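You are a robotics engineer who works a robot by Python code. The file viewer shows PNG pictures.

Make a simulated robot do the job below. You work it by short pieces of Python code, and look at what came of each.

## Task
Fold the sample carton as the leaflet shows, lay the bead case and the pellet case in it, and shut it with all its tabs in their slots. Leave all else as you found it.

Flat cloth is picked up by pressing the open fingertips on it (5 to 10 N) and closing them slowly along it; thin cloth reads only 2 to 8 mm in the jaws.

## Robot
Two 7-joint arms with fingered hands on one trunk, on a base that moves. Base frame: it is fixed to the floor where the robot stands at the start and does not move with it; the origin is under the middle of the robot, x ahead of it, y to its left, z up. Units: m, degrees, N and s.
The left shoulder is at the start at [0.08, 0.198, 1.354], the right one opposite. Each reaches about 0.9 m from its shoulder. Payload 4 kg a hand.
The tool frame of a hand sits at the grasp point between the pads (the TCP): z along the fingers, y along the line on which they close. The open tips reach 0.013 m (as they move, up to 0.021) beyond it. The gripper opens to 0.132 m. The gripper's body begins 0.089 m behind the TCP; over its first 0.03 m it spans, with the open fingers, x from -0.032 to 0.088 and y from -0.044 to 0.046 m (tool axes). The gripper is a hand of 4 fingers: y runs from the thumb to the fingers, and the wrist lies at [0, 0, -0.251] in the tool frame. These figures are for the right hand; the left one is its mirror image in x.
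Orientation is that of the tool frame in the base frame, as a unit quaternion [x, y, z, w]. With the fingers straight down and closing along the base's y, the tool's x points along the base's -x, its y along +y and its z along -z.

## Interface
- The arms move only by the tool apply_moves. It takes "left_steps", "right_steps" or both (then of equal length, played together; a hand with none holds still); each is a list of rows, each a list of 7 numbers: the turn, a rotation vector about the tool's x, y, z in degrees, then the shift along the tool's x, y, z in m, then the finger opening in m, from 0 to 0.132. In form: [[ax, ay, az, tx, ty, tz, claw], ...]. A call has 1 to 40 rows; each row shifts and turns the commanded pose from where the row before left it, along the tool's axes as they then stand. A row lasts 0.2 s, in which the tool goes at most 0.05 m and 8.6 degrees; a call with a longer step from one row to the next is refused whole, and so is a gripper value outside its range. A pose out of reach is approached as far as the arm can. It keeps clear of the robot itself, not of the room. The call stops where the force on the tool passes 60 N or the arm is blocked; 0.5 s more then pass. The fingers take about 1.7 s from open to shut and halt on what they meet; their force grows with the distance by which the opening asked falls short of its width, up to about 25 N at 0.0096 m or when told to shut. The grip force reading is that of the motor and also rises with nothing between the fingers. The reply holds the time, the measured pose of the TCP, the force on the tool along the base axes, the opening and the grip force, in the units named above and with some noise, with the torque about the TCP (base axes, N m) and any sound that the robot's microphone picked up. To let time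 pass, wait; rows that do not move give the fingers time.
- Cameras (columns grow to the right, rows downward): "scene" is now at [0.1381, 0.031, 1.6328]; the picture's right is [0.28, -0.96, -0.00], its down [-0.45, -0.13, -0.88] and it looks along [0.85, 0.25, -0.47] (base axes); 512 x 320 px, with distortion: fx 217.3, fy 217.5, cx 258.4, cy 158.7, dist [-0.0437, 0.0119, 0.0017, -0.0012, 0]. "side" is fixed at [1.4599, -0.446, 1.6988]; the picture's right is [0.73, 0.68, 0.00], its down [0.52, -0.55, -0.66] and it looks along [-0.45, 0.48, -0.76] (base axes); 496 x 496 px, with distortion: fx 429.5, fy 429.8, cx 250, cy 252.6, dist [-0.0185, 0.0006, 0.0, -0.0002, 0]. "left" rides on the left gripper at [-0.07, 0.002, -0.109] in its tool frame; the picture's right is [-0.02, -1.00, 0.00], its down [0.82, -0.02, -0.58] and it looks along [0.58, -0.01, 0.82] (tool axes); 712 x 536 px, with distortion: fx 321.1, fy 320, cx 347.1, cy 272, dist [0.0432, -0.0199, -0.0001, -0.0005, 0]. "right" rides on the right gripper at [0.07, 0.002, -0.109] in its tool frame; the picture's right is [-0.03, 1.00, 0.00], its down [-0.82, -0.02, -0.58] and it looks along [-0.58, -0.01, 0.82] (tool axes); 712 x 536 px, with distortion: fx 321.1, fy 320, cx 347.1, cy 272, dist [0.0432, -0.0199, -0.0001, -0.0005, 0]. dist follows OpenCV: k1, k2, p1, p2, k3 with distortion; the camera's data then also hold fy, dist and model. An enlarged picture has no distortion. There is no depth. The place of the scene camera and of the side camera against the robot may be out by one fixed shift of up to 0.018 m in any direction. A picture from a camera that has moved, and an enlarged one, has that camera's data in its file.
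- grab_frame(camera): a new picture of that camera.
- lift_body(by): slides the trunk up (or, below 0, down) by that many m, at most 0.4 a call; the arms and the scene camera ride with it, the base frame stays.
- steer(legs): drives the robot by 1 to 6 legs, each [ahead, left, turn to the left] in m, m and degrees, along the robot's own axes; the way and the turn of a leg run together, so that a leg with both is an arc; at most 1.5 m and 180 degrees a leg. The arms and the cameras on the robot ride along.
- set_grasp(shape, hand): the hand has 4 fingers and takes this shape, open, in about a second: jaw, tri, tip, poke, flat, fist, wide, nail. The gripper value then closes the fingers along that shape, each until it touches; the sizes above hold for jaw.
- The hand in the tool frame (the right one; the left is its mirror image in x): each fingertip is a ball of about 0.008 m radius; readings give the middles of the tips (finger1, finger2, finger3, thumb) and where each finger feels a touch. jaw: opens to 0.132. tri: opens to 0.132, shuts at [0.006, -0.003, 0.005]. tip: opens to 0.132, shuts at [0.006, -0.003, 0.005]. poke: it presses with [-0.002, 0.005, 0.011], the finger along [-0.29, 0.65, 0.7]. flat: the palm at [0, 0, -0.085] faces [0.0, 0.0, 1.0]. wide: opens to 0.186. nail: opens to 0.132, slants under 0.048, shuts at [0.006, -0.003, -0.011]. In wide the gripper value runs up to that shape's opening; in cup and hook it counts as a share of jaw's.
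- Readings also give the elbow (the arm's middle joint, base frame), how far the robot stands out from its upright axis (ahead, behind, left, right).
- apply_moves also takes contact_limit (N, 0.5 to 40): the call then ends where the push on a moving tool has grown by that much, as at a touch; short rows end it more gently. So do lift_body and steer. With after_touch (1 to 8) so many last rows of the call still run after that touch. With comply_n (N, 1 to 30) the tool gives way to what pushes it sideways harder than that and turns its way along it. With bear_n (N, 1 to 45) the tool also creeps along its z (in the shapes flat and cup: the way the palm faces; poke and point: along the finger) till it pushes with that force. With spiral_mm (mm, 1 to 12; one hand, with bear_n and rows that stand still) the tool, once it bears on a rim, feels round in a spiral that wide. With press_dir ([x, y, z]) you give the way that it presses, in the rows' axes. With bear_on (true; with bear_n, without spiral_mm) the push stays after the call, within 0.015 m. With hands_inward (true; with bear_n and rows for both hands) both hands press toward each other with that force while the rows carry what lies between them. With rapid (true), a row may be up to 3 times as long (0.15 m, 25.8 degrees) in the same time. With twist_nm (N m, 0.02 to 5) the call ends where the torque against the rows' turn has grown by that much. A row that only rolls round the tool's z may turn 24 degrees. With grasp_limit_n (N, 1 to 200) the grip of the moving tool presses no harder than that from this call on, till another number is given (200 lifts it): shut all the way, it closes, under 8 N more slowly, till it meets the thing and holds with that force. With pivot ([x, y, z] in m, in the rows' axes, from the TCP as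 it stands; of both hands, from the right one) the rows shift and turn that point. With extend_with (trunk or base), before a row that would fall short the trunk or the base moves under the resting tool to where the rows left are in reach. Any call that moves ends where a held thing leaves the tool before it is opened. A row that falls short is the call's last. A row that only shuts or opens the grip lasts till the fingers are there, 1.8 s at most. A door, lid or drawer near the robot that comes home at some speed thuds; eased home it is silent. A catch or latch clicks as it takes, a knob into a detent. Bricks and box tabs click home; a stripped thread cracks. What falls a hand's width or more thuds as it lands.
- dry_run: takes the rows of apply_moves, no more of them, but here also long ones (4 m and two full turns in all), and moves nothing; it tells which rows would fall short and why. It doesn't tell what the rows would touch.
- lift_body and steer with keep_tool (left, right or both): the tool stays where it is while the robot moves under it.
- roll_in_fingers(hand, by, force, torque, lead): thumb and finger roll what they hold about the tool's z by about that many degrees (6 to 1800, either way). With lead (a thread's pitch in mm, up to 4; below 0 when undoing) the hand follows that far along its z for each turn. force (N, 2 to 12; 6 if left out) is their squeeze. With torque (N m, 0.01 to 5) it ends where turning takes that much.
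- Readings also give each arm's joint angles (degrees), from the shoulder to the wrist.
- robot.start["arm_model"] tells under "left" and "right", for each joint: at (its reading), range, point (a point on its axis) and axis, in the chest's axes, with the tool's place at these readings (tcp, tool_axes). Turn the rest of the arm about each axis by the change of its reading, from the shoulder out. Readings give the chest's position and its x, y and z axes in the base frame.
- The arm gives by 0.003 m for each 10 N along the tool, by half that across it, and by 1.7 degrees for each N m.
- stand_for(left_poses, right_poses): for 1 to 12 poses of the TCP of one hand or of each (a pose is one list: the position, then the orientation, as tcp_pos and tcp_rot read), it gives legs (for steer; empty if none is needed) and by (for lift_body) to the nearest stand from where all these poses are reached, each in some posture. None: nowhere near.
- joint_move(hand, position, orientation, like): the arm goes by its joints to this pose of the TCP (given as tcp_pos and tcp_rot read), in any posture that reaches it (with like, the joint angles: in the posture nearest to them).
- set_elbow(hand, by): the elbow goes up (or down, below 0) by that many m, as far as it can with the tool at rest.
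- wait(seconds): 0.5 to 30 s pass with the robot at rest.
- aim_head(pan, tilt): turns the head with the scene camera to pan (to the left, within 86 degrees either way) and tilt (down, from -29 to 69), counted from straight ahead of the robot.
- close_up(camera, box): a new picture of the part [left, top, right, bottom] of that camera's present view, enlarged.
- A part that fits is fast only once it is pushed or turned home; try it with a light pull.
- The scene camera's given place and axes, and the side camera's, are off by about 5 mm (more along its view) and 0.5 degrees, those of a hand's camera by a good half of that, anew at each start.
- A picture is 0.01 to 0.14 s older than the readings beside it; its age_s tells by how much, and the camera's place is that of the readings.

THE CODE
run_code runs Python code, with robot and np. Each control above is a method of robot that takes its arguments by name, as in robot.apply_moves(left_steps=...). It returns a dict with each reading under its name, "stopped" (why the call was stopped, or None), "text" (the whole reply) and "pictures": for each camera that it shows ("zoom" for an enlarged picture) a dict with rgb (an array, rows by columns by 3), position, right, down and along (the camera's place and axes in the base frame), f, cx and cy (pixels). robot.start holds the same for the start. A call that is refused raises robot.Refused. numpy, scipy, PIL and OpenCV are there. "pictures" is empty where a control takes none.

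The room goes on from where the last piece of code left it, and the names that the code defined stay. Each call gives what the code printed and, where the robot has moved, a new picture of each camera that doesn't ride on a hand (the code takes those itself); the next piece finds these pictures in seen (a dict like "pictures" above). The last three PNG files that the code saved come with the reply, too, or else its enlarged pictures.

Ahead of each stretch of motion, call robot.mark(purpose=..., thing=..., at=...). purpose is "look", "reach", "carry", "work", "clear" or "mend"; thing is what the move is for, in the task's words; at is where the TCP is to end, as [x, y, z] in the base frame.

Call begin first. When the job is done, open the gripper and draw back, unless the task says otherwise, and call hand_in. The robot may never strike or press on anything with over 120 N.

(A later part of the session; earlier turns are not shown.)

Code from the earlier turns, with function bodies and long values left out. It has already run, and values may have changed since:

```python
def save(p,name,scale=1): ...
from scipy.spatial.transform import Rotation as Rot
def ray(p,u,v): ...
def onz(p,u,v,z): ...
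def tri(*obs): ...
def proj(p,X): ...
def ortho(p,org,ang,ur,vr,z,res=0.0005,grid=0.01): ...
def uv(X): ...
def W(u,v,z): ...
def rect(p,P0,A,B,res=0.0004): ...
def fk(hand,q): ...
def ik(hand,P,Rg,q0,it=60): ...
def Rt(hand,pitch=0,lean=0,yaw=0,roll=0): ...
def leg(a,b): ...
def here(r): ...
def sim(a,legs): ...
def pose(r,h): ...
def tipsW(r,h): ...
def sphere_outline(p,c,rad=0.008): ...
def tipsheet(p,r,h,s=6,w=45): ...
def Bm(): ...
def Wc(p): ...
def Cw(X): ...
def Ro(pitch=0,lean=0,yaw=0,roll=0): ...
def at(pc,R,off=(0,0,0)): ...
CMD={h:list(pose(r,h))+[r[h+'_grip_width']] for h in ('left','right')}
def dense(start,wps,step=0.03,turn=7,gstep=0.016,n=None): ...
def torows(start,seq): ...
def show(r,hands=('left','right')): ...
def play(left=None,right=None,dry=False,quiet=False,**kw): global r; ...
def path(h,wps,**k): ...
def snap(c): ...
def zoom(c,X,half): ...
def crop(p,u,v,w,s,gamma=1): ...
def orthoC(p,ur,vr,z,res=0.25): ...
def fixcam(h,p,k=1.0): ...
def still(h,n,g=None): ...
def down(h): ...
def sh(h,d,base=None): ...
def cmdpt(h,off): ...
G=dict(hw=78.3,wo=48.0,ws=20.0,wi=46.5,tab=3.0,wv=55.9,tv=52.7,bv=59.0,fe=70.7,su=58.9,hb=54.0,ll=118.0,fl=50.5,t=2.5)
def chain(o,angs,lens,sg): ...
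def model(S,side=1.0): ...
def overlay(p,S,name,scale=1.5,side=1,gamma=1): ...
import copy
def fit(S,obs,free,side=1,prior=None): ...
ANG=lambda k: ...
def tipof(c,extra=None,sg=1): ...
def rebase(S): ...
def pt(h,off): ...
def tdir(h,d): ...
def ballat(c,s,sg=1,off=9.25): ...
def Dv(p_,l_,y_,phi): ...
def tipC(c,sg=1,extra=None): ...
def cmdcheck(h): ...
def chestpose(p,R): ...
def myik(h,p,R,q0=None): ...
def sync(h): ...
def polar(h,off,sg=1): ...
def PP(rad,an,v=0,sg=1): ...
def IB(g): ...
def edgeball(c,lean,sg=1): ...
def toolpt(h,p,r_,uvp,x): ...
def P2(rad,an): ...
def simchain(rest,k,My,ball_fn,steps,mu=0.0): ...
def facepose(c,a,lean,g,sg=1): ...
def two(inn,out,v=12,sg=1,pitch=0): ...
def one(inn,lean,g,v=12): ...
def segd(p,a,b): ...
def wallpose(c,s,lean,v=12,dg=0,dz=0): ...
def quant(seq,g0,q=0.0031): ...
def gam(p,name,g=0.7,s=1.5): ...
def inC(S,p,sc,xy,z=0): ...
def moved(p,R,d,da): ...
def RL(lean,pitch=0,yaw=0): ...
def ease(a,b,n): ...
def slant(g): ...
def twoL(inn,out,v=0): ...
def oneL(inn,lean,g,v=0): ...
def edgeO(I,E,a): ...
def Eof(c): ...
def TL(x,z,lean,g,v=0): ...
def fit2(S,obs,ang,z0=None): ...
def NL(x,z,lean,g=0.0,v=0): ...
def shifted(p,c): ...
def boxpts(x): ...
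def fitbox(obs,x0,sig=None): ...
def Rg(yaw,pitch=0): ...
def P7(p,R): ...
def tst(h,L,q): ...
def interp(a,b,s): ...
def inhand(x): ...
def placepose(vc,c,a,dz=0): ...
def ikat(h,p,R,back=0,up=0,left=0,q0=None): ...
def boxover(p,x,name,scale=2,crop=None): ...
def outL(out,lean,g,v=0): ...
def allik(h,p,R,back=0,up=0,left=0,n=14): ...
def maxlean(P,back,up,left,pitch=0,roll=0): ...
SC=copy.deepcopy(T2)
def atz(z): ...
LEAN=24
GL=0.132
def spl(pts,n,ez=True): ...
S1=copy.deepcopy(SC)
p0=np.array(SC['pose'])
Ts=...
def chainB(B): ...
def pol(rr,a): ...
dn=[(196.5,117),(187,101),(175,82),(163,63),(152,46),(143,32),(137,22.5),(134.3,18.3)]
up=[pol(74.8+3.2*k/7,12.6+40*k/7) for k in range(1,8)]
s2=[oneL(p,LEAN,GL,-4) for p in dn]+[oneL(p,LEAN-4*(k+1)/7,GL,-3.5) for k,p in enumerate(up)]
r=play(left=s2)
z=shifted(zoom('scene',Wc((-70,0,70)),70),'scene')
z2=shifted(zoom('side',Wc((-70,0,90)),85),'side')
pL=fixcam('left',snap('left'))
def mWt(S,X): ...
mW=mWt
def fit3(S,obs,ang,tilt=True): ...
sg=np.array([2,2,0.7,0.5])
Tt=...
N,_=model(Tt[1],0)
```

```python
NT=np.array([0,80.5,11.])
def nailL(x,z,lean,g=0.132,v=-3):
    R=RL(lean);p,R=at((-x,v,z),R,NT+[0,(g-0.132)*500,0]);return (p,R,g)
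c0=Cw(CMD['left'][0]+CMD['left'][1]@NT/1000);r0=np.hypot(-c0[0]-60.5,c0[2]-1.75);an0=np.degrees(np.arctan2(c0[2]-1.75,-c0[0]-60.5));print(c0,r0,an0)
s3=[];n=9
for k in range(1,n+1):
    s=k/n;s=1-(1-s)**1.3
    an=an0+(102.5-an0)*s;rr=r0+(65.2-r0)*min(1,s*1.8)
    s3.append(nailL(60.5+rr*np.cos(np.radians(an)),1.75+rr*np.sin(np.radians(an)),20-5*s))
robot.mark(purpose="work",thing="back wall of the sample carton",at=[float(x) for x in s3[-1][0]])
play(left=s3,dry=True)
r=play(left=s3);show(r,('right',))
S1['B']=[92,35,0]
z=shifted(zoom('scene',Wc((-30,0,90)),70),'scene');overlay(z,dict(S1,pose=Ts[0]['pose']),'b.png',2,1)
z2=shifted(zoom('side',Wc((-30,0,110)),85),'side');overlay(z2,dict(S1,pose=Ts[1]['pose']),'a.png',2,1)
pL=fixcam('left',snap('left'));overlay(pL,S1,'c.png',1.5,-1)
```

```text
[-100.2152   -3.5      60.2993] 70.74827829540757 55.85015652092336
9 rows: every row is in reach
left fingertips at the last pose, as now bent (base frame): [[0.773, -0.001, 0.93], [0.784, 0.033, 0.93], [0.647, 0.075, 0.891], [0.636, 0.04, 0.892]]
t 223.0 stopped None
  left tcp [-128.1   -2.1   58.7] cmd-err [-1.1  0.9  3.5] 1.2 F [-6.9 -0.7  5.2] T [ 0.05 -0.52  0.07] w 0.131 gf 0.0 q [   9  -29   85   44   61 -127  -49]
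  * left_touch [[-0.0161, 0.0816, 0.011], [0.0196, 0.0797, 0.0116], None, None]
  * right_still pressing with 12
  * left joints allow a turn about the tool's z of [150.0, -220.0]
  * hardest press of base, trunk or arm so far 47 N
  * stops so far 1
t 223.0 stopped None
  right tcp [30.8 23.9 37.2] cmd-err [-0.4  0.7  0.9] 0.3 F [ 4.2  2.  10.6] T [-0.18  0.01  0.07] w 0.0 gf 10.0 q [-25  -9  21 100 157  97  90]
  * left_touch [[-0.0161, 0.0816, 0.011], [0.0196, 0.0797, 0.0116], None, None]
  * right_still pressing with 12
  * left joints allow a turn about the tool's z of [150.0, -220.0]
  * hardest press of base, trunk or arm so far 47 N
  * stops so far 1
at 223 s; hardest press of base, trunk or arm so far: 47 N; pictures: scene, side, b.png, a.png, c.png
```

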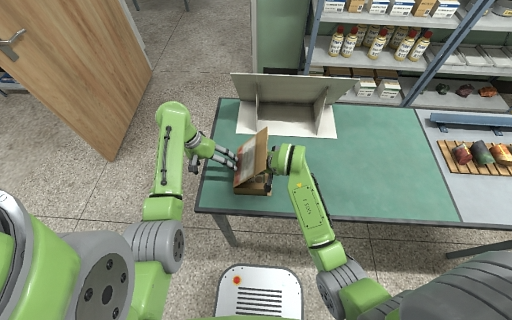

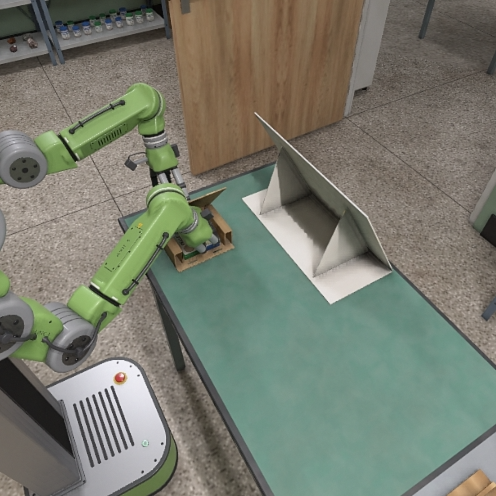

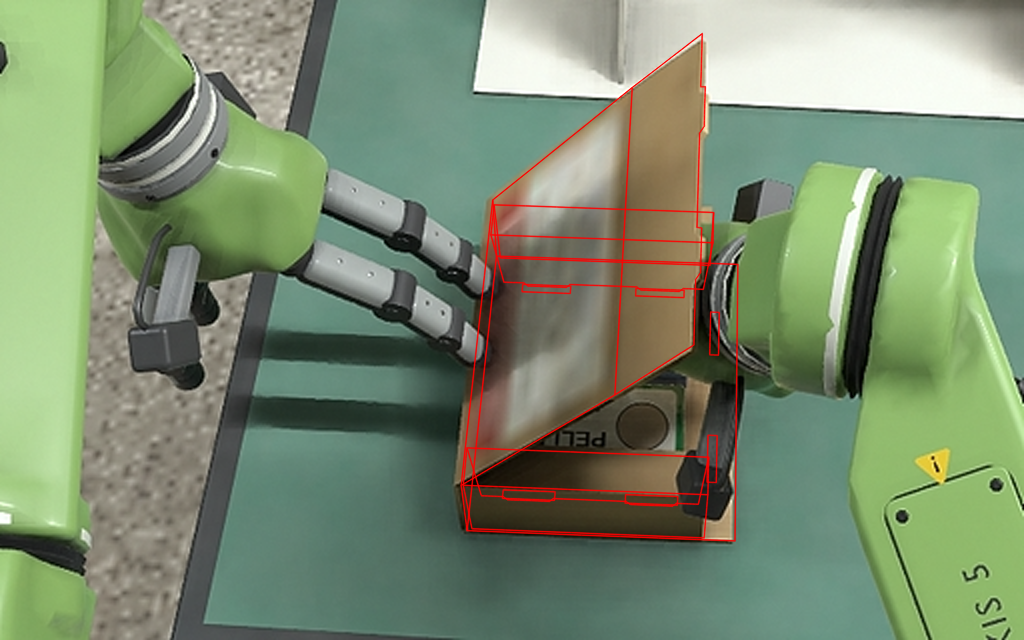

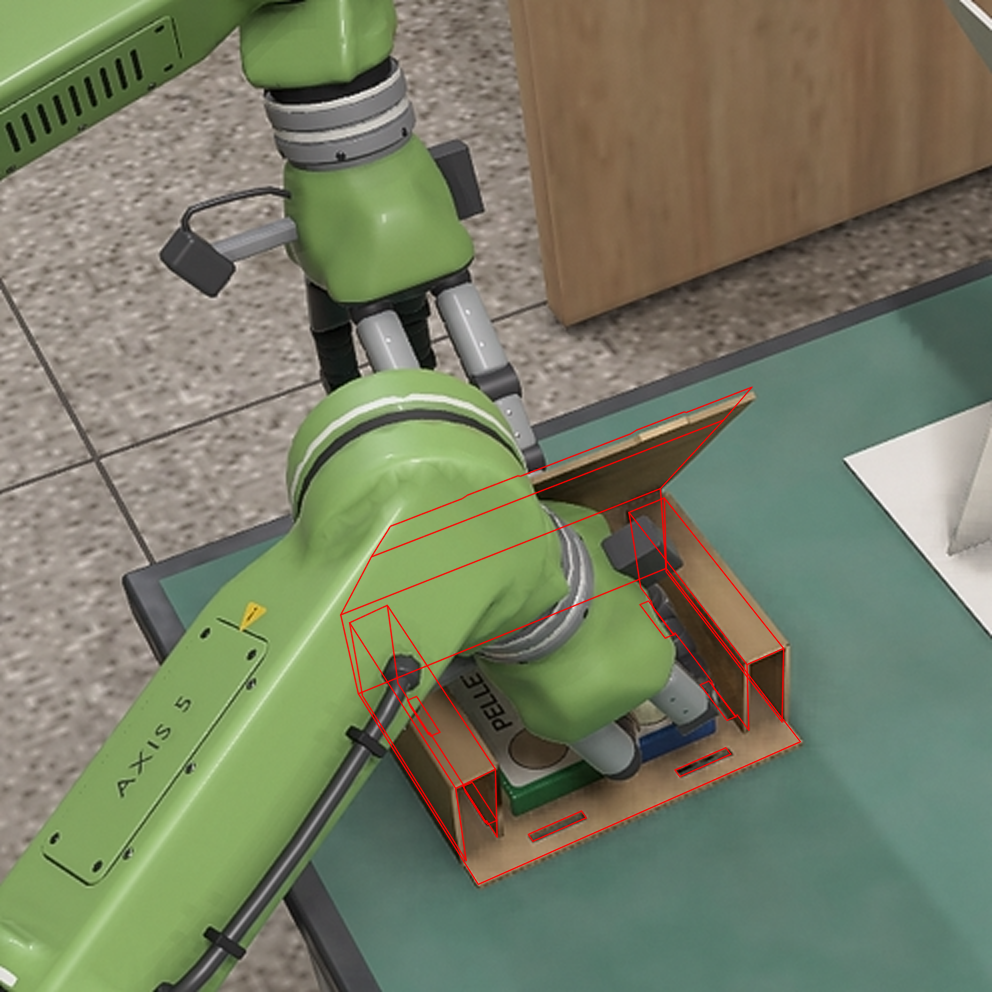

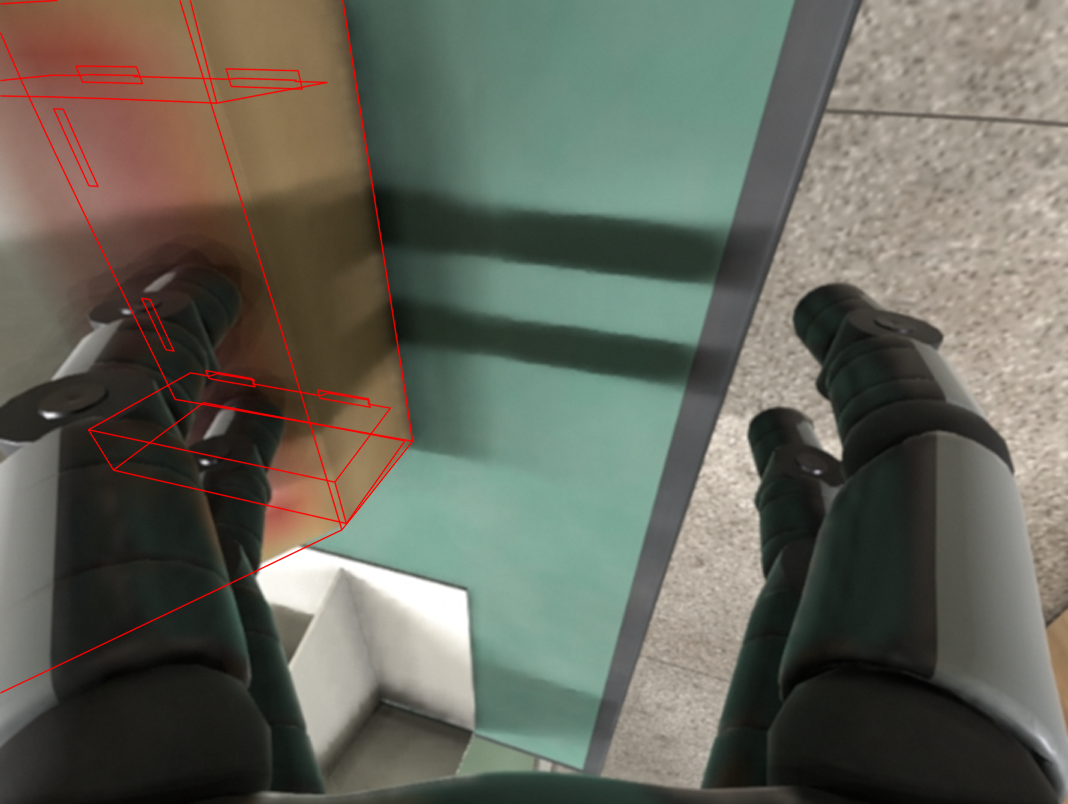

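```python
z3=shifted(zoom('scene',Wc((-55,-78,35)),22),'scene');save(z3,'a.png',1.8)
Tt=fit3(S1,[(z,2,{'B2l-':(489,199),'B4r-':(690,346),'B4l-':(700,41),'B2r-':(455,485),'Fr+':(734,541),'B1r-':(463,530)},np.array(Ts[0]['pose']),sg),
 (z2,2,{'B4l-':(750,390),'Fr+':(479,883),'Fl+':(802,741),'L2f-':(790,646),'R2f-':(453,786)},np.array(Ts[1]['pose']),sg),
 (pL,1.5,{'B2l-':(343,529),'B1l-':(411,442)},np.array(SC['pose']),sg)],[('B',0),('B',1)],tilt=False)
overlay(z3,Tt[0],'b.png',1.8,-1)
print(pt('left',NT))
```

```text
{'R': [92.2, 83.7, 98.2], 'L': [86.8, 93.8, 89.3], 'B': [91.1, 37.0, 0.0], 'pose': [-1.7, -2.7, -2.0, -89.4], 'tilt': [0.0, 0.0]} [[-0.9, -1.1, 0.1, -89.1], [-1.6, -1.6, 0.4, -89.1]] res [-1.   0.1  0.8  0.5  1.  -2.6 -1.  -0.3 -0.1  0.7 -0.1  1.   0.1 -0.2 -0.9 -0.6  1.4 -1.1 -0.1  0.5 -0.3  0.6 -0.8 -0.7 -0.5  0.5  0.2  0.3 -0.3 -0.4 -0.2
  0.6  0.2 -0.7  0.2  0.1 -0.2 -0.1 -0.   0. ]
[-47.6594  -1.7992  70.3588]
at 223 s; hardest press of base, trunk or arm so far: 47 N; pictures: a.png, b.png
```

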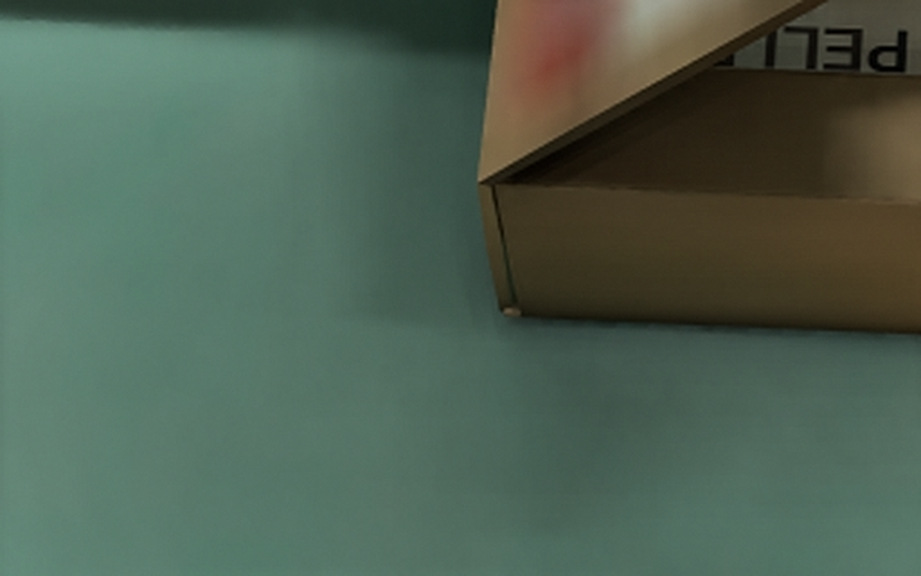

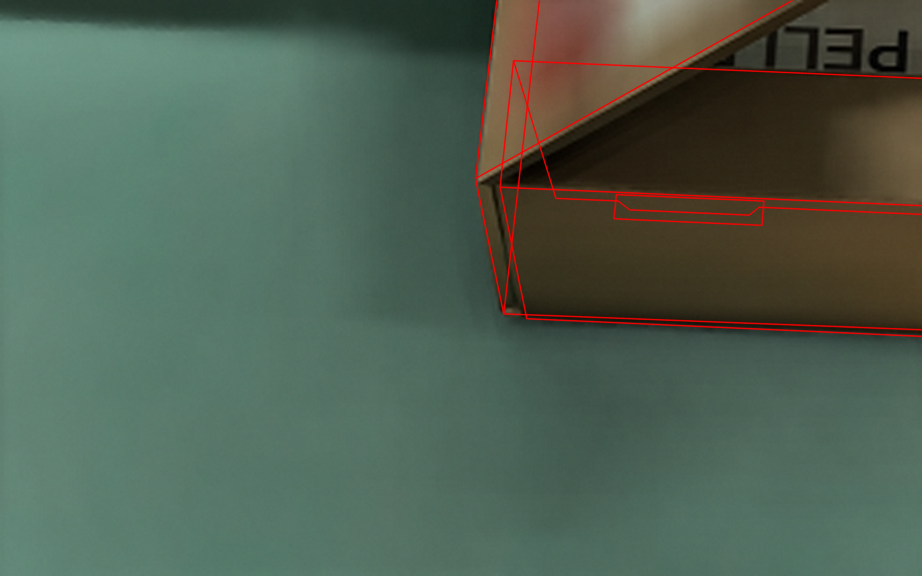

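```python
s4=[nailL(x,z_,15) for x,z_ in ((51,71),(53,80),(47,92),(39,104),(33,113),(30.5,117))]
robot.mark(purpose="work",thing="lid of the sample carton",at=[float(x) for x in s4[-1][0]])
play(left=s4,dry=True)
r=play(left=s4);show(r,('right',))
S1['B']=[82,40,0]
z=shifted(zoom('scene',Wc((-30,0,90)),70),'scene');overlay(z,dict(S1,pose=Tt[0]['pose']),'b.png',2,-1)
z2=shifted(zoom('side',Wc((-30,0,110)),85),'side');overlay(z2,dict(S1,pose=Tt[1]['pose']),'a.png',2,-1)
pL=fixcam('left',snap('left'));overlay(pL,dict(S1,pose=Tt[2]['pose']),'c.png',1.5,-1)
```

```text
6 rows: every row is in reach
left fingertips at the last pose, as now bent (base frame): [[0.788, -0.006, 0.981], [0.798, 0.029, 0.98], [0.662, 0.07, 0.942], [0.652, 0.036, 0.943]]
t 224.9 stopped None
  left tcp [-110.3   -3.8  106.8] cmd-err [ 0.8 -0.8  0. ] 0.5 F [-1.8  0.1  1.3] T [ 0.02 -0.03  0.02] w 0.1309 gf 0.0 q [   5  -28   88   49   70 -140  -35]
  * left_touch [None, [0.023, 0.0809, 0.0107], None, None]
  * right_still pressing with 12
  * right_touch [None, None, None, [0.0205, -0.0007, 0.008]]
  * left joints allow a turn about the tool's z of [160.0, -210.0]
  * hardest press of base, trunk or arm so far 47 N
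  * stops so far 1
t 224.9 stopped None
  right tcp [30.7 23.8 36. ] cmd-err [-0.6  0.6 -0.3] 0.4 F [ 1.9  0.6 11. ] T [-0.15 -0.01  0.04] w 0.0 gf 10.5 q [-25 -10  23  99 157  97  90]
  * left_touch [None, [0.023, 0.0809, 0.0107], None, None]
  * right_still pressing with 12
  * right_touch [None, None, None, [0.0205, -0.0007, 0.008]]
  * left joints allow a turn about the tool's z of [160.0, -210.0]
  * hardest press of base, trunk or arm so far 47 N
  * stops so far 1
at 225 s; hardest press of base, trunk or arm so far: 47 N; pictures: scene, side, b.png, a.png, c.png
```

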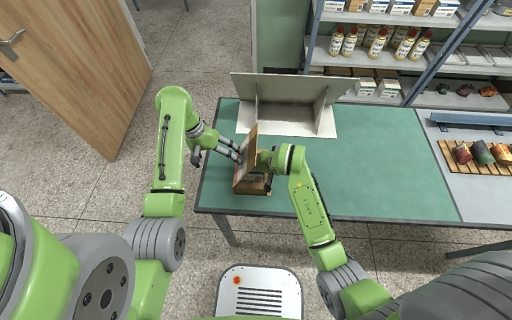

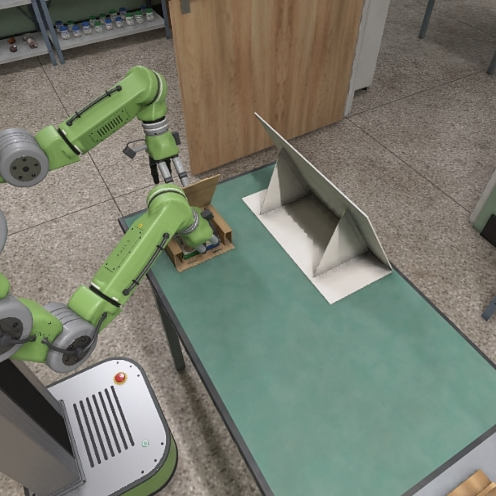

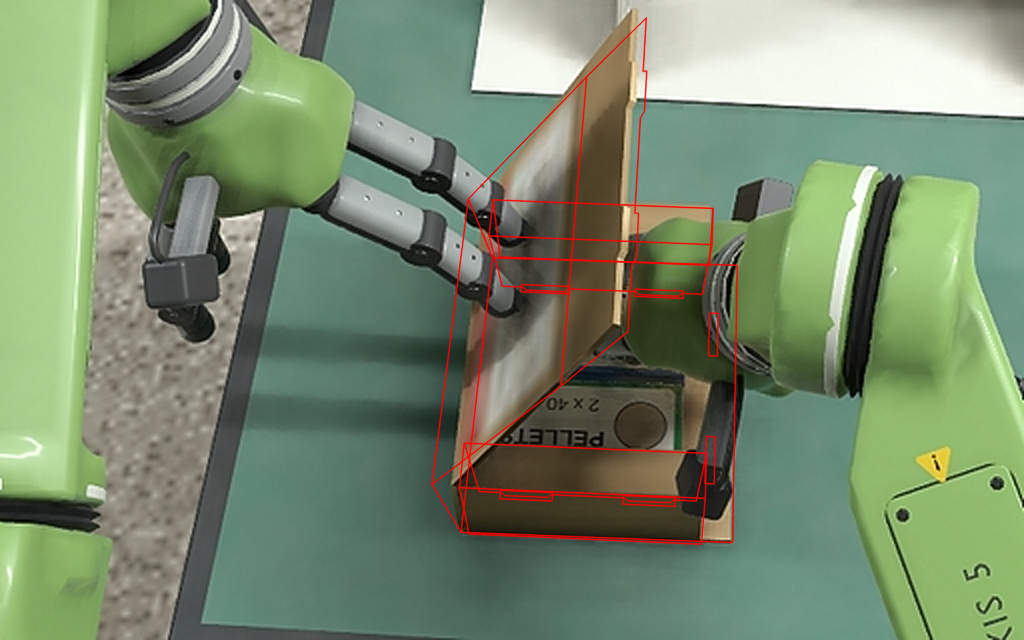

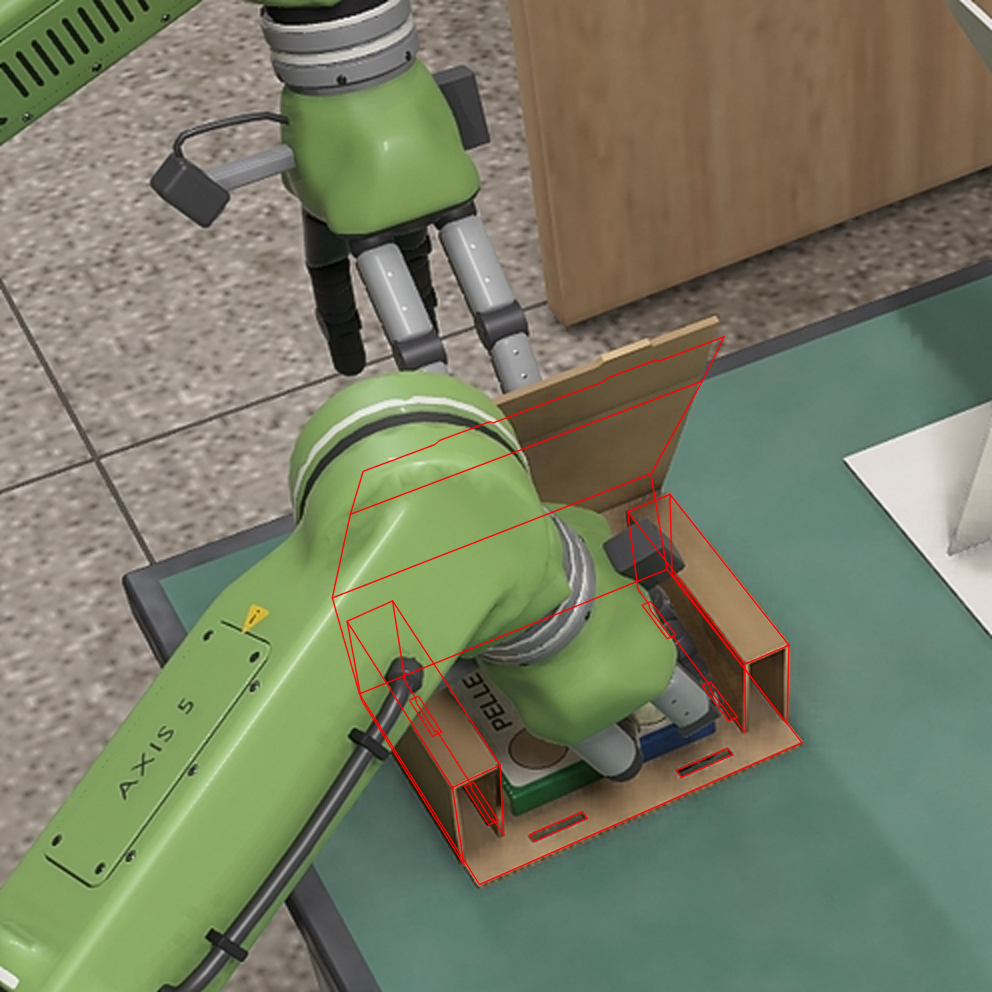

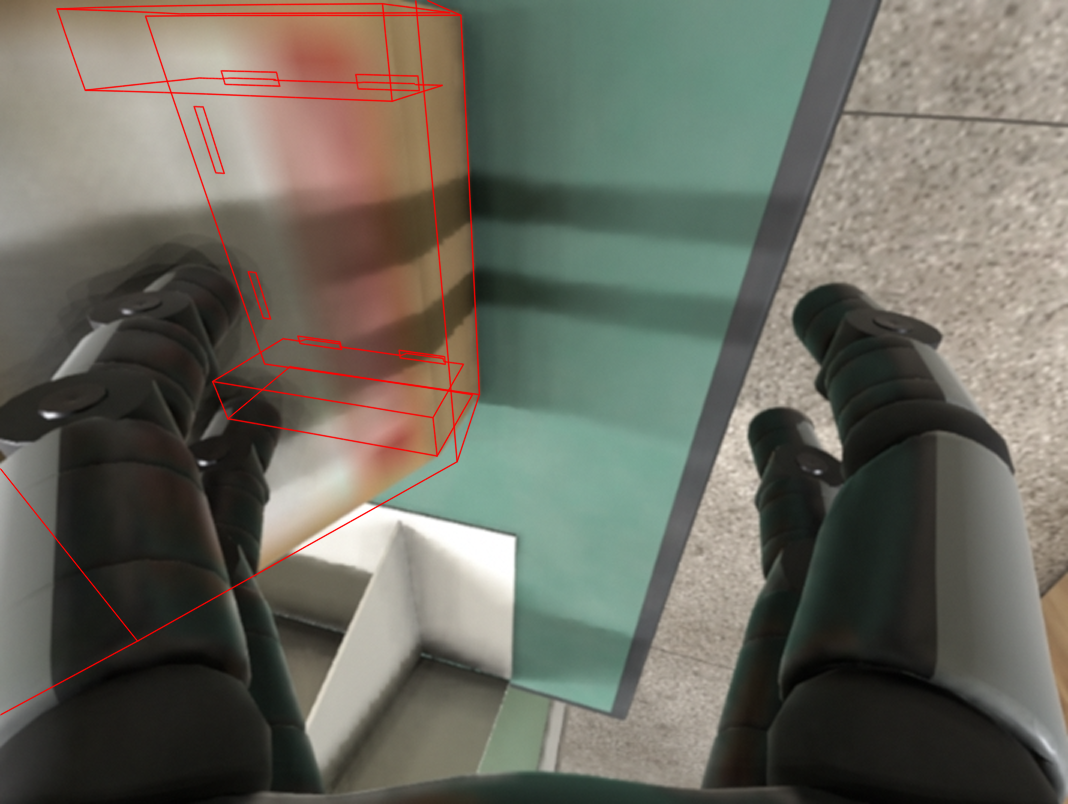

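```python
B2p=np.array([-60.9,55.6])
c=Cw(CMD['left'][0]+CMD['left'][1]@IB(0.132)/1000);rel=c[[0,2]]-B2p;off=10.0
d0=np.sqrt(rel@rel-off**2);g0=np.degrees(np.arctan2(rel[1],rel[0])-np.arctan2(off,d0));print(c,d0,g0)
def lidball(gam,d,off=10.0):
    t=np.radians(gam);return B2p+d*np.array([np.cos(t),np.sin(t)])+off*np.array([-np.sin(t),np.cos(t)])
gs=[g0-1,g0-3,g0-7,52,45,37,29,21,14,9,5.5,4]
sL=[]
for gm in gs:
    s=(g0-gm)/(g0-4);b=lidball(gm,d0-10.5*s**0.8);sL.append(oneL((-b[0],b[1]),15,0.132,-3+s))
CMD['right'][0]=Wc(cmdcheck('right'));print(Cw(CMD['right'][0]))
RF=Ro(0,14,0.9,-90);print('x',np.round(Bm().T@RF[:,0],2),'z',np.round(Bm().T@RF[:,2],2))
Rr=CMD['right'][1];rv=Rot.from_matrix(Rr.T@RF).as_rotvec();print(np.degrees(np.linalg.norm(rv)))
Pz=[(34,22,44),(48,18,55),(72,13,66),(100,8,77),(127,4,87),(146,1,93),(155,0,96),(158,0,96),(158,0,95),(157,0,93),(155,0,91),(153,0,90)]
fr=np.cumsum([0.02,0.07,0.091,0.091,0.091,0.091,0.091,0.091,0.091,0.091,0.091,0.091]);fr/=fr[-1]
gg=[0,0,0,0,0,0,0.015,0.03,0.045,0.06,0.075,0.09]
sR=[(Wc(p),Rr@Rot.from_rotvec(rv*f).as_matrix(),g) for p,f,g in zip(Pz,fr,gg)]
print(np.degrees(np.linalg.norm(rv))*np.diff(np.r_[0,fr]).max())
d=play(left=sL,right=sR,dry=True)
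```

```text
[-38.3314  -3.     121.1132] 68.56619949221424 62.693980163754645
[29.6306 22.6505 30.5194]
x [ 0.97  0.02 -0.24] z [-0.24 -0.   -0.97]
94.96238485217157
8.64157702154762
12 rows: every row is in reach
left fingertips at the last pose, as now bent (base frame): [[0.822, -0.015, 0.93], [0.832, 0.019, 0.93], [0.696, 0.061, 0.891], [0.685, 0.026, 0.892]]
right fingertips at the last pose, as now bent (base frame): [[0.991, -0.051, 0.94], [0.958, -0.041, 0.949], [0.961, -0.031, 0.949], [0.994, -0.043, 0.943]]
at 225 s; hardest press of base, trunk or arm so far: 47 N; pictures: scene, side
```

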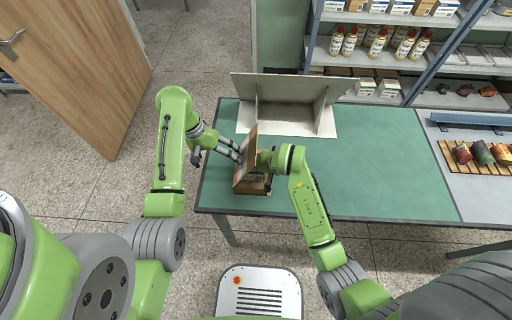

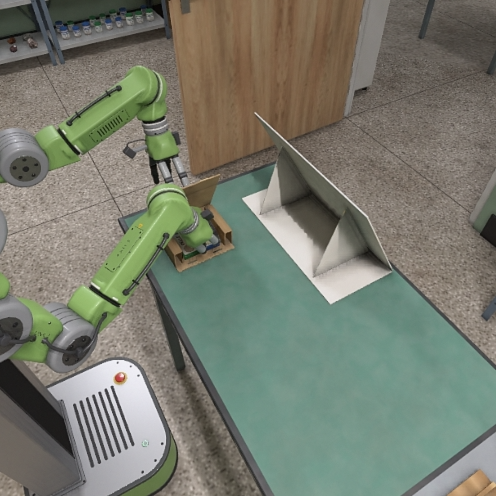

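```python
fr=np.cumsum([0.035,0.08]+[0.0885]*10);fr/=fr[-1]
sR=[(Wc(p),Rr@Rot.from_rotvec(rv*f).as_matrix(),g) for p,f,g in zip(Pz,fr,gg)]
robot.mark(purpose="work",thing="lid of the sample carton",at=[float(x) for x in sL[-1][0]])
r=play(left=sL,right=sR)
S1['B']=[90,86,0];S1['pose']=Tt[2]['pose']
z=shifted(zoom('scene',Wc((20,0,50)),60),'scene');overlay(z,dict(S1,pose=Tt[0]['pose']),'b.png',2,-1)
z2=shifted(zoom('side',Wc((20,0,50)),65),'side');overlay(z2,dict(S1,pose=Tt[1]['pose']),'a.png',2,-1)
pr=fixcam('right',snap('right'));overlay(pr,S1,'c.png',1.5,-1)
```

```text
t 227.8 stopped None
  left tcp [-76.7  -1.8  53.5] cmd-err [-0.3  0.2 -1.8] 0.3 F [-0.5  1.4  0.4] T [-0.02 -0.04 -0.01] w 0.1309 gf 0.1 q [   0  -26   76   55   62 -130  -39]
  right tcp [153.8   1.   90.2] cmd-err [0.8 1.  0.2] 0.4 F [-0.2  1.1 -0.2] T [ 0.   -0.01 -0.01] w 0.0574 gf 0.0 q [ -6 -14  59  70 132 152 -52]
  * left_touch [[-0.0168, 0.0813, 0.0104], [0.0213, 0.0812, 0.011], None, None]
  * left joints allow a turn about the tool's z of [160.0, -220.0]
  * right joints allow a turn about the tool's z of [230.0, -130.0]
  * hardest press of base, trunk or arm so far 47 N
  * stops so far 1
at 228 s; hardest press of base, trunk or arm so far: 47 N; pictures: scene, side, b.png, a.png, c.png
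```

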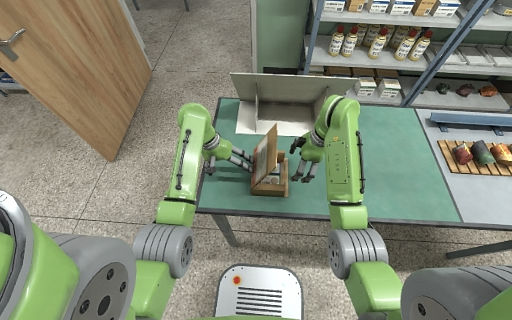

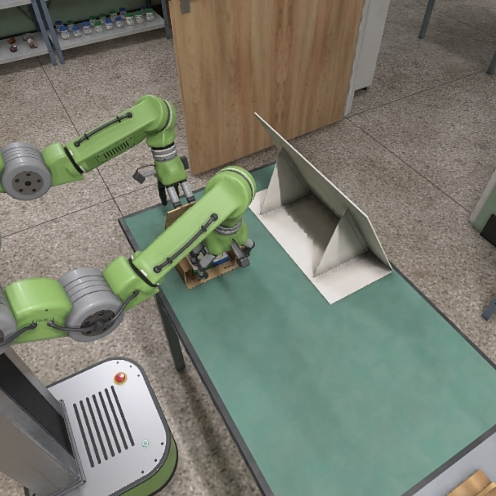

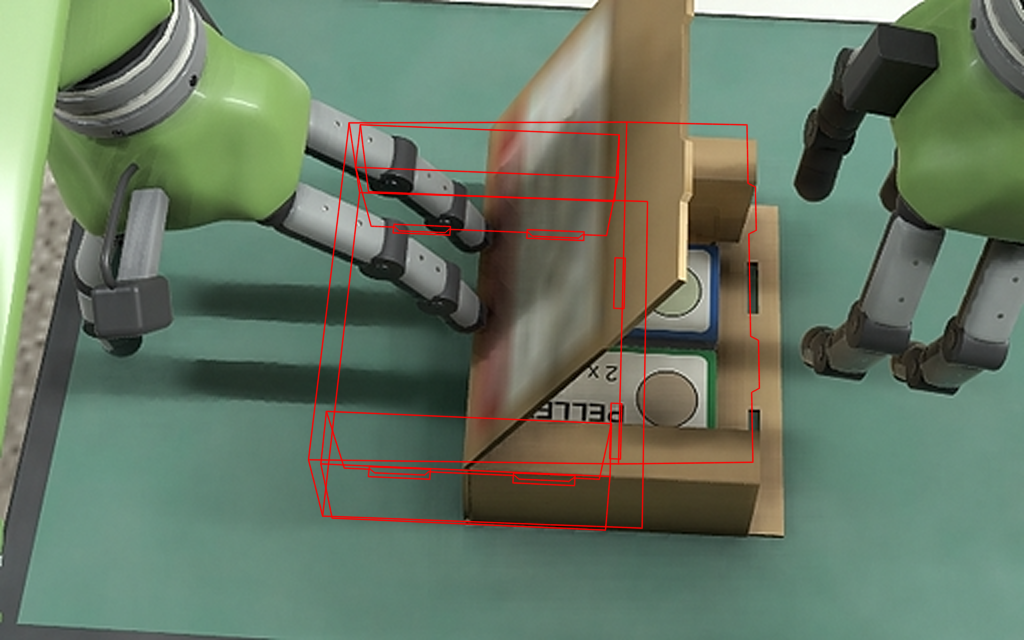

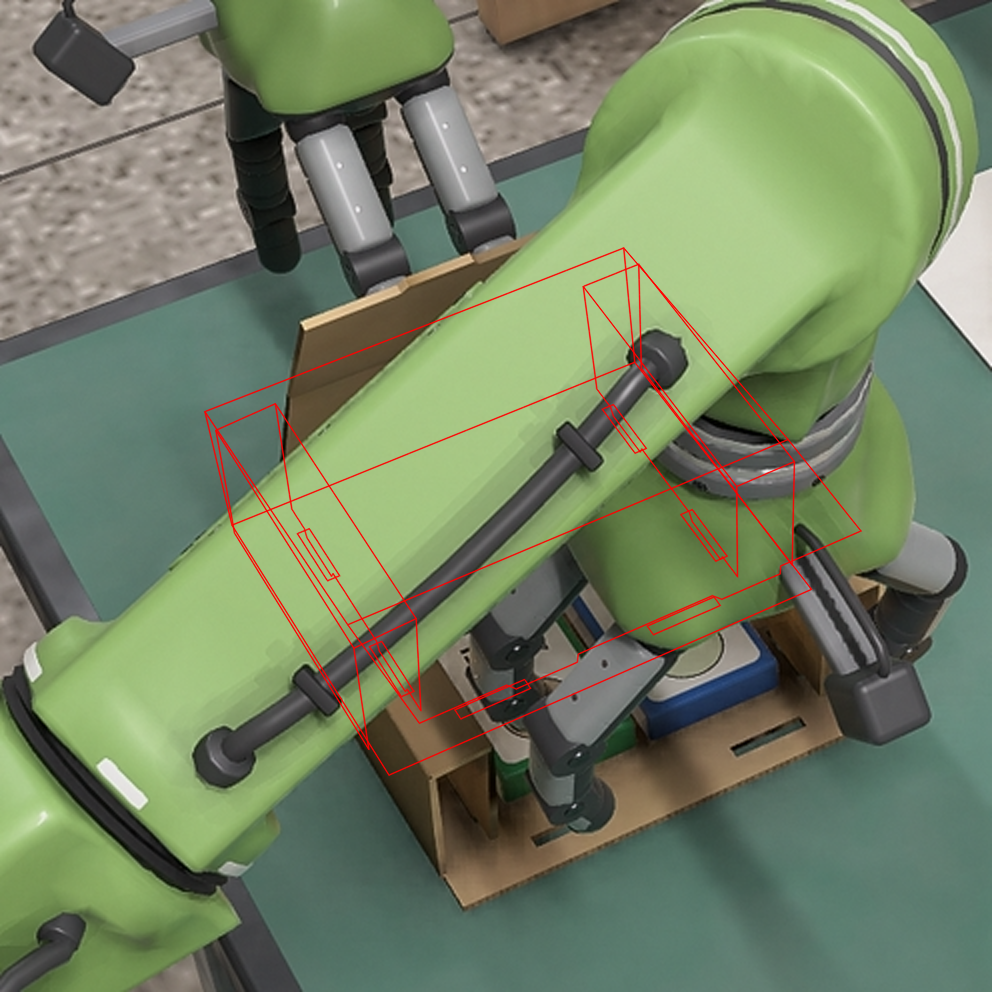

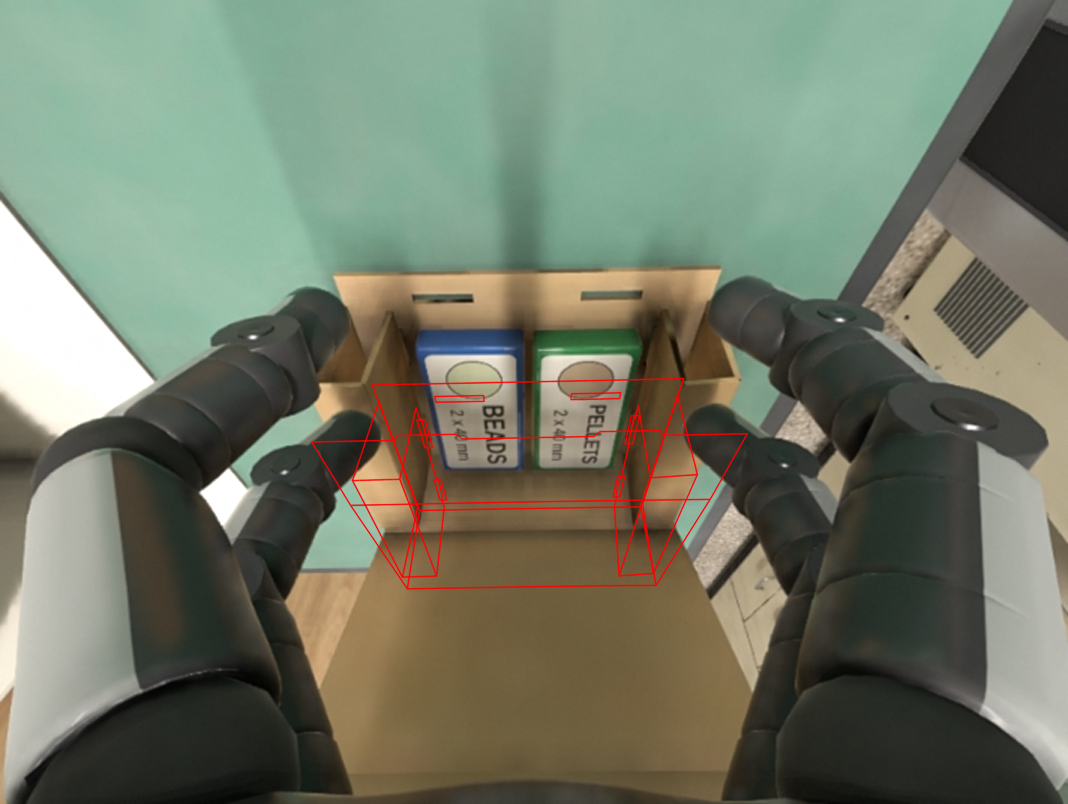

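```python
S1['B']=[90,24,0];S1['pose']=[61,-3,0.4,-89];S1['tilt']=[0,0]
big=np.array([30,30,1.5,10])
Tt=fit3(S1,[(pr,1.5,{'Fl+':(334,274),'Fr+':(721,268),'Fso1l+':(411,293),'Fso2l+':(473,293),'Fso2r+':(581,291),'Fso1r+':(643,290),'Fsi1r+':(641,300),'Fsi1l+':(413,303),'B2l+':(385,534),'B2r+':(675,531),'R2f-':(741,379)},np.array(S1['pose']),big),
 (z,2,{'B4r-':(679,280),'B2r-':(464,466),'Fr+':(783,536),'Fl+':(779,207),'B1r-':(464,521),'B2l-':(491,129),'L2f-':(757,141),'R2f-':(759,485)},np.array([61,-3,-2,-89]),big)],[('B',0),('B',1)],tilt=False)
overlay(pr,Tt[0],'c.png',1.5,1);overlay(z,Tt[1],'b.png',2,-1)
def onv(p,xy,sc,v):
    o,d=ray(p,(xy[0]+0.5)/sc-0.5,(xy[1]+0.5)/sc-0.5);o2=Cw(o);d2=Bm().T@d;return o2+d2*(v-o2[1])/d2[1]
p_,R_=pose(r,'right')
for xy in ((937,67),(872,50),(850,105),(897,120),(872,27)):
    for v in (-15,15):
        X=onv(z,xy,2,v);print(xy,v,np.round(R_.T@(Wc(X)-p_)*1000),end='  ')
    print()
print(pt('left',IB(0.132)),r['right_fingertips'])
```

```text
{'R': [92.2, 83.7, 98.2], 'L': [86.8, 93.8, 89.3], 'B': [92.3, 23.3, 0.0], 'pose': [60.9, -0.9, -0.6, -89.7], 'tilt': [0, 0]} [[56.8, -2.4, -2.7, -90.0]] res [ 0.3  0.3 -0.4  0.5  1.2  0.2  0.  -0.2  0.   0.1 -1.   0.  -0.9 -0.7  1.2 -0.6 -2.1  1.2  1.4  1.   0.1 -1.1 -0.   0.1 -0.7 -0.1  0.7 -2.4 -0.5  0.4  0.3
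  0.5 -0.2  1.  -0.6  0.4  0.1  0.  -0.3  0.7  0.2  0.2 -0.1  0.  -0.5 -0.1  0.  -0. ]
(937, 67) -15 [ -39.   17. -137.]  (937, 67) 15 [ -20.  -13. -101.]  
(872, 50) -15 [ -62.   16. -139.]  (872, 50) 15 [ -44.  -14. -103.]  
(850, 105) -15 [ -57.   16. -109.]  (850, 105) 15 [-39. -14. -71.]  
(897, 120) -15 [ -39.   16. -106.]  (897, 120) 15 [-20. -14. -67.]  
(872, 27) -15 [ -66.   16. -150.]  (872, 27) 15 [ -49.  -14. -115.]  
[-3.9514 -1.568  67.7065] [[0.0177, 0.036, 0.0061], [-0.0182, 0.0361, 0.0052], [-0.018, -0.0361, 0.0053], [0.0182, -0.037, 0.0052]]
at 228 s; hardest press of base, trunk or arm so far: 47 N; pictures: c.png, b.png
```

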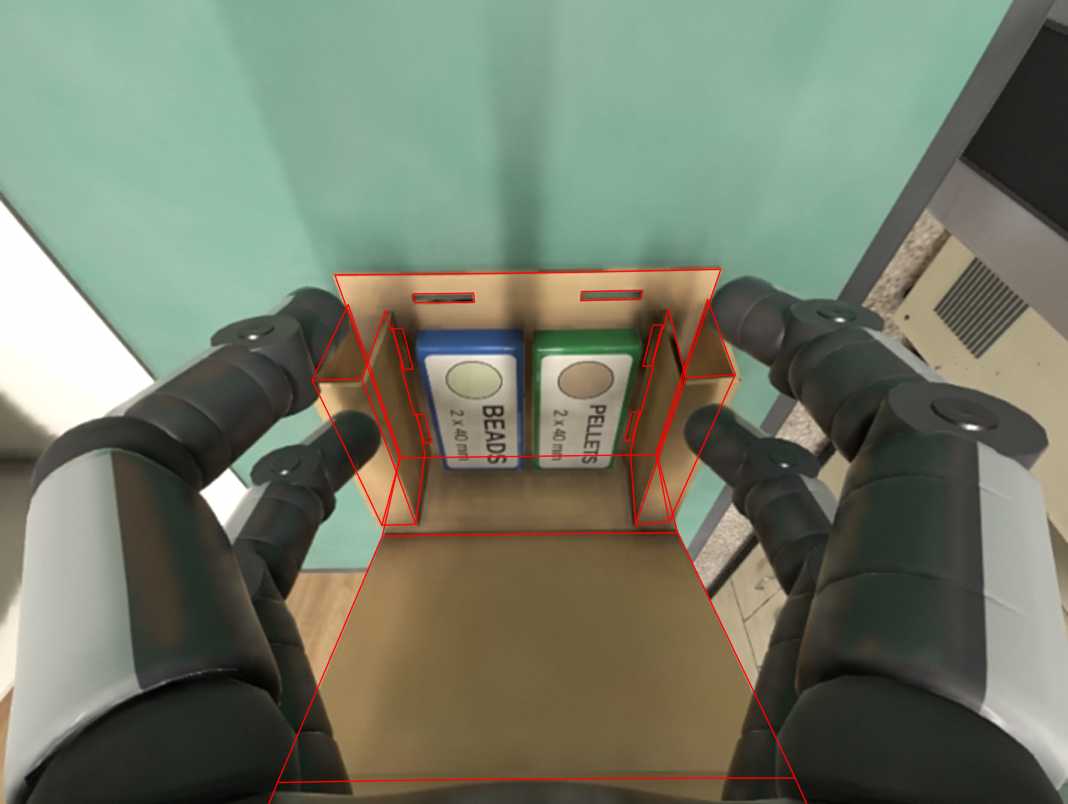

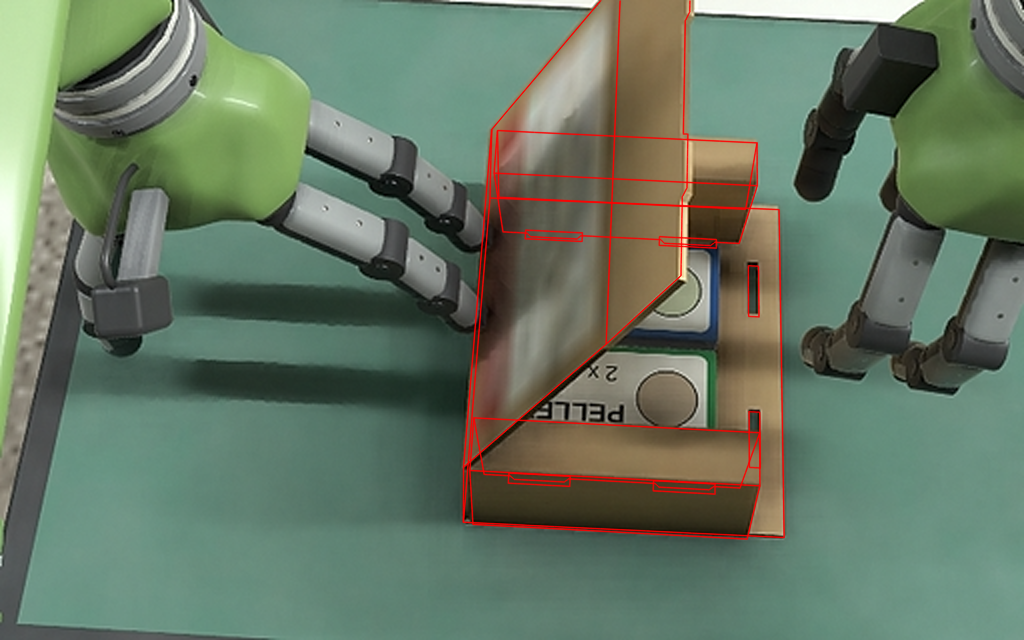

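```python
U0,V0,YAW=59.5,-1.0,0.3
SC['pose']=[U0,V0,0.4,-90+YAW];SC['B']=[91,24,0];SC['tilt']=[0,0]
def pushR(u,z_,lean,g=0.1025,v=None):
    """pose from the centre of the right hand's pair of balls that faces the carton"""
    R=Ro(0,lean,YAW,-90);p,R=at((u,V0+1.5 if v is None else v,z_),R,(-18,0,5));return (p,R,g)
B2p=np.array([U0-58.3,55.6])
GS=0.052
stop=pushR(U0+56.5+9.5,33,32)
a=tuple(CMD['right']);ca=Cw(a[0]+a[1]@np.array([-18,0,5])/1000);print(ca,Cw(stop[0]))
sR=[]
for s in (0.06,0.18,0.33,0.49,0.64,0.77,0.88,0.95,0.99,1):
    sR.append(pushR(ca[0]+(U0+66-ca[0])*s**2.5,ca[2]+(33-ca[2])*s,14+18*s))
cb=Cw(CMD['left'][0]+CMD['left'][1]@IB(0.132)/1000);print(cb)
sL=[]
for k,(gw,s) in enumerate(zip((132,132,132,124,109,94,79,64,52,52),(0,0.1,0.24,0.4,0.56,0.7,0.82,0.92,0.98,1))):
    b=lidball(65,17+43*s,16 if k<9 else 14)
    p,R,_=oneL((-b[0],b[1]),15+5*s,gw/1000,V0-0.5);sL.append((p,R,0.132 if k<1 else GS))
print([np.round(Cw(p)).tolist() for p,R,g in sL])
d=play(left=sL,right=sR,dry=True)
```

```text
[134.3274  -0.2933  89.5031] [143.4142   0.5938  27.7017]
[-3.6728 -2.     69.6261]
[[-79.0, -2.0, 63.0], [-77.0, -2.0, 67.0], [-74.0, -1.0, 71.0], [-67.0, -1.0, 78.0], [-57.0, -2.0, 85.0], [-47.0, -2.0, 92.0], [-38.0, -2.0, 99.0], [-29.0, -2.0, 105.0], [-22.0, -1.0, 109.0], [-20.0, -1.0, 109.0]]
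10 rows: every row is in reach
left fingertips at the last pose, as now bent (base frame): [[0.875, -0.031, 0.989], [0.885, 0.004, 0.99], [0.752, 0.044, 0.938], [0.742, 0.01, 0.939]]
right fingertips at the last pose, as now bent (base frame): [[0.964, -0.091, 0.873], [0.935, -0.082, 0.892], [0.965, 0.017, 0.892], [0.995, 0.009, 0.874]]
at 228 s; hardest press of base, trunk or arm so far: 47 N; pictures: scene, side
```

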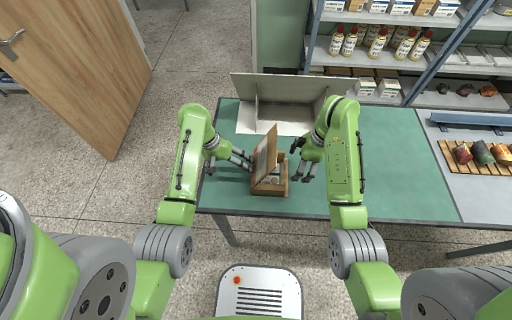

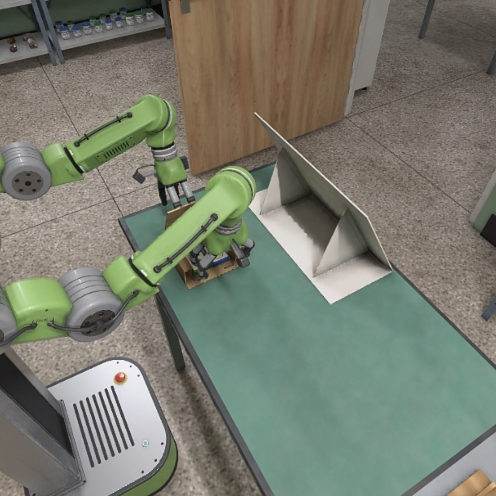

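```python
sL=[]
for k,(gw,s) in enumerate(zip((132,132,132,132,132,124,109,94,79,64,52,52),(0,0.14,0.29,0.44,0.58,0.7,0.8,0.88,0.94,0.98,1,1))):
    b=lidball(65,15+45*s,16.5 if k<10 else 15 if k<11 else 13.5)
    p,R,_=oneL((-b[0],b[1]),15+5*s,gw/1000,V0-0.5);sL.append((p,R,0.132 if k<3 else GS))
robot.mark(purpose="mend",thing="lid of the sample carton",at=[float(x) for x in sL[-1][0]])
r=play(left=sL,right=sR)
print(r['left_fingertips'],r['right_fingertips']);print(np.round([Cw(x) for x in tipsW(r,'right')],1),np.round([Cw(x) for x in tipsW(r,'left')],1))
z=shifted(zoom('scene',Wc((70,0,70)),65),'scene');overlay(z,dict(SC,pose=Tt[1]['pose']),'b.png',2,-1)
pr=fixcam('right',snap('right'));overlay(pr,SC,'c.png',1.5,1)
pL=fixcam('left',snap('left'));overlay(pL,SC,'a.png',1.5,-1)
```

```text
t 230.8 stopped None
  left tcp [-19.6  -1.7 107.5] cmd-err [-0.3 -0.2 -1.3] 0.2 F [ 0.5 -0.   0. ] T [ 0.02  0.01 -0.02] w 0.0514 gf 0.1 q [  -5  -27   85   51   70 -134  -29]
  right tcp [143.4   1.3  26.3] cmd-err [-0.1  0.7 -1.4] 0.3 F [ 0.1  1.2 -0.3] T [-0.01 -0.03 -0.01] w 0.1018 gf 0.1 q [  3  -9  39  75 165 132 -44]
  * left joints allow a turn about the tool's z of [170.0, -200.0]
  * right joints allow a turn about the tool's z of [210.0, -120.0]
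  * hardest press of base, trunk or arm so far 47 N
  * stops so far 1
[[-0.0178, 0.0331, 0.0044], [0.0184, 0.0331, 0.0054], [0.019, -0.033, 0.0054], [-0.0172, -0.0344, 0.004]] [[0.0184, 0.0578, 0.005], [-0.0189, 0.0593, 0.0053], [-0.0177, -0.0592, 0.004], [0.0175, -0.0586, 0.0053]]
[[156.6 -56.3  12. ]
 [124.8 -58.1  31.6]
 [125.9  60.4  32.6]
 [155.   60.1  12.8]] [[ 13.  -19.5 114.6]
 [ 13.4  16.7 113.6]
 [-48.8  17.4  91.2]
 [-50.6 -18.8  92.1]]
at 231 s; hardest press of base, trunk or arm so far: 47 N; pictures: scene, side, b.png, c.png, a.png
```

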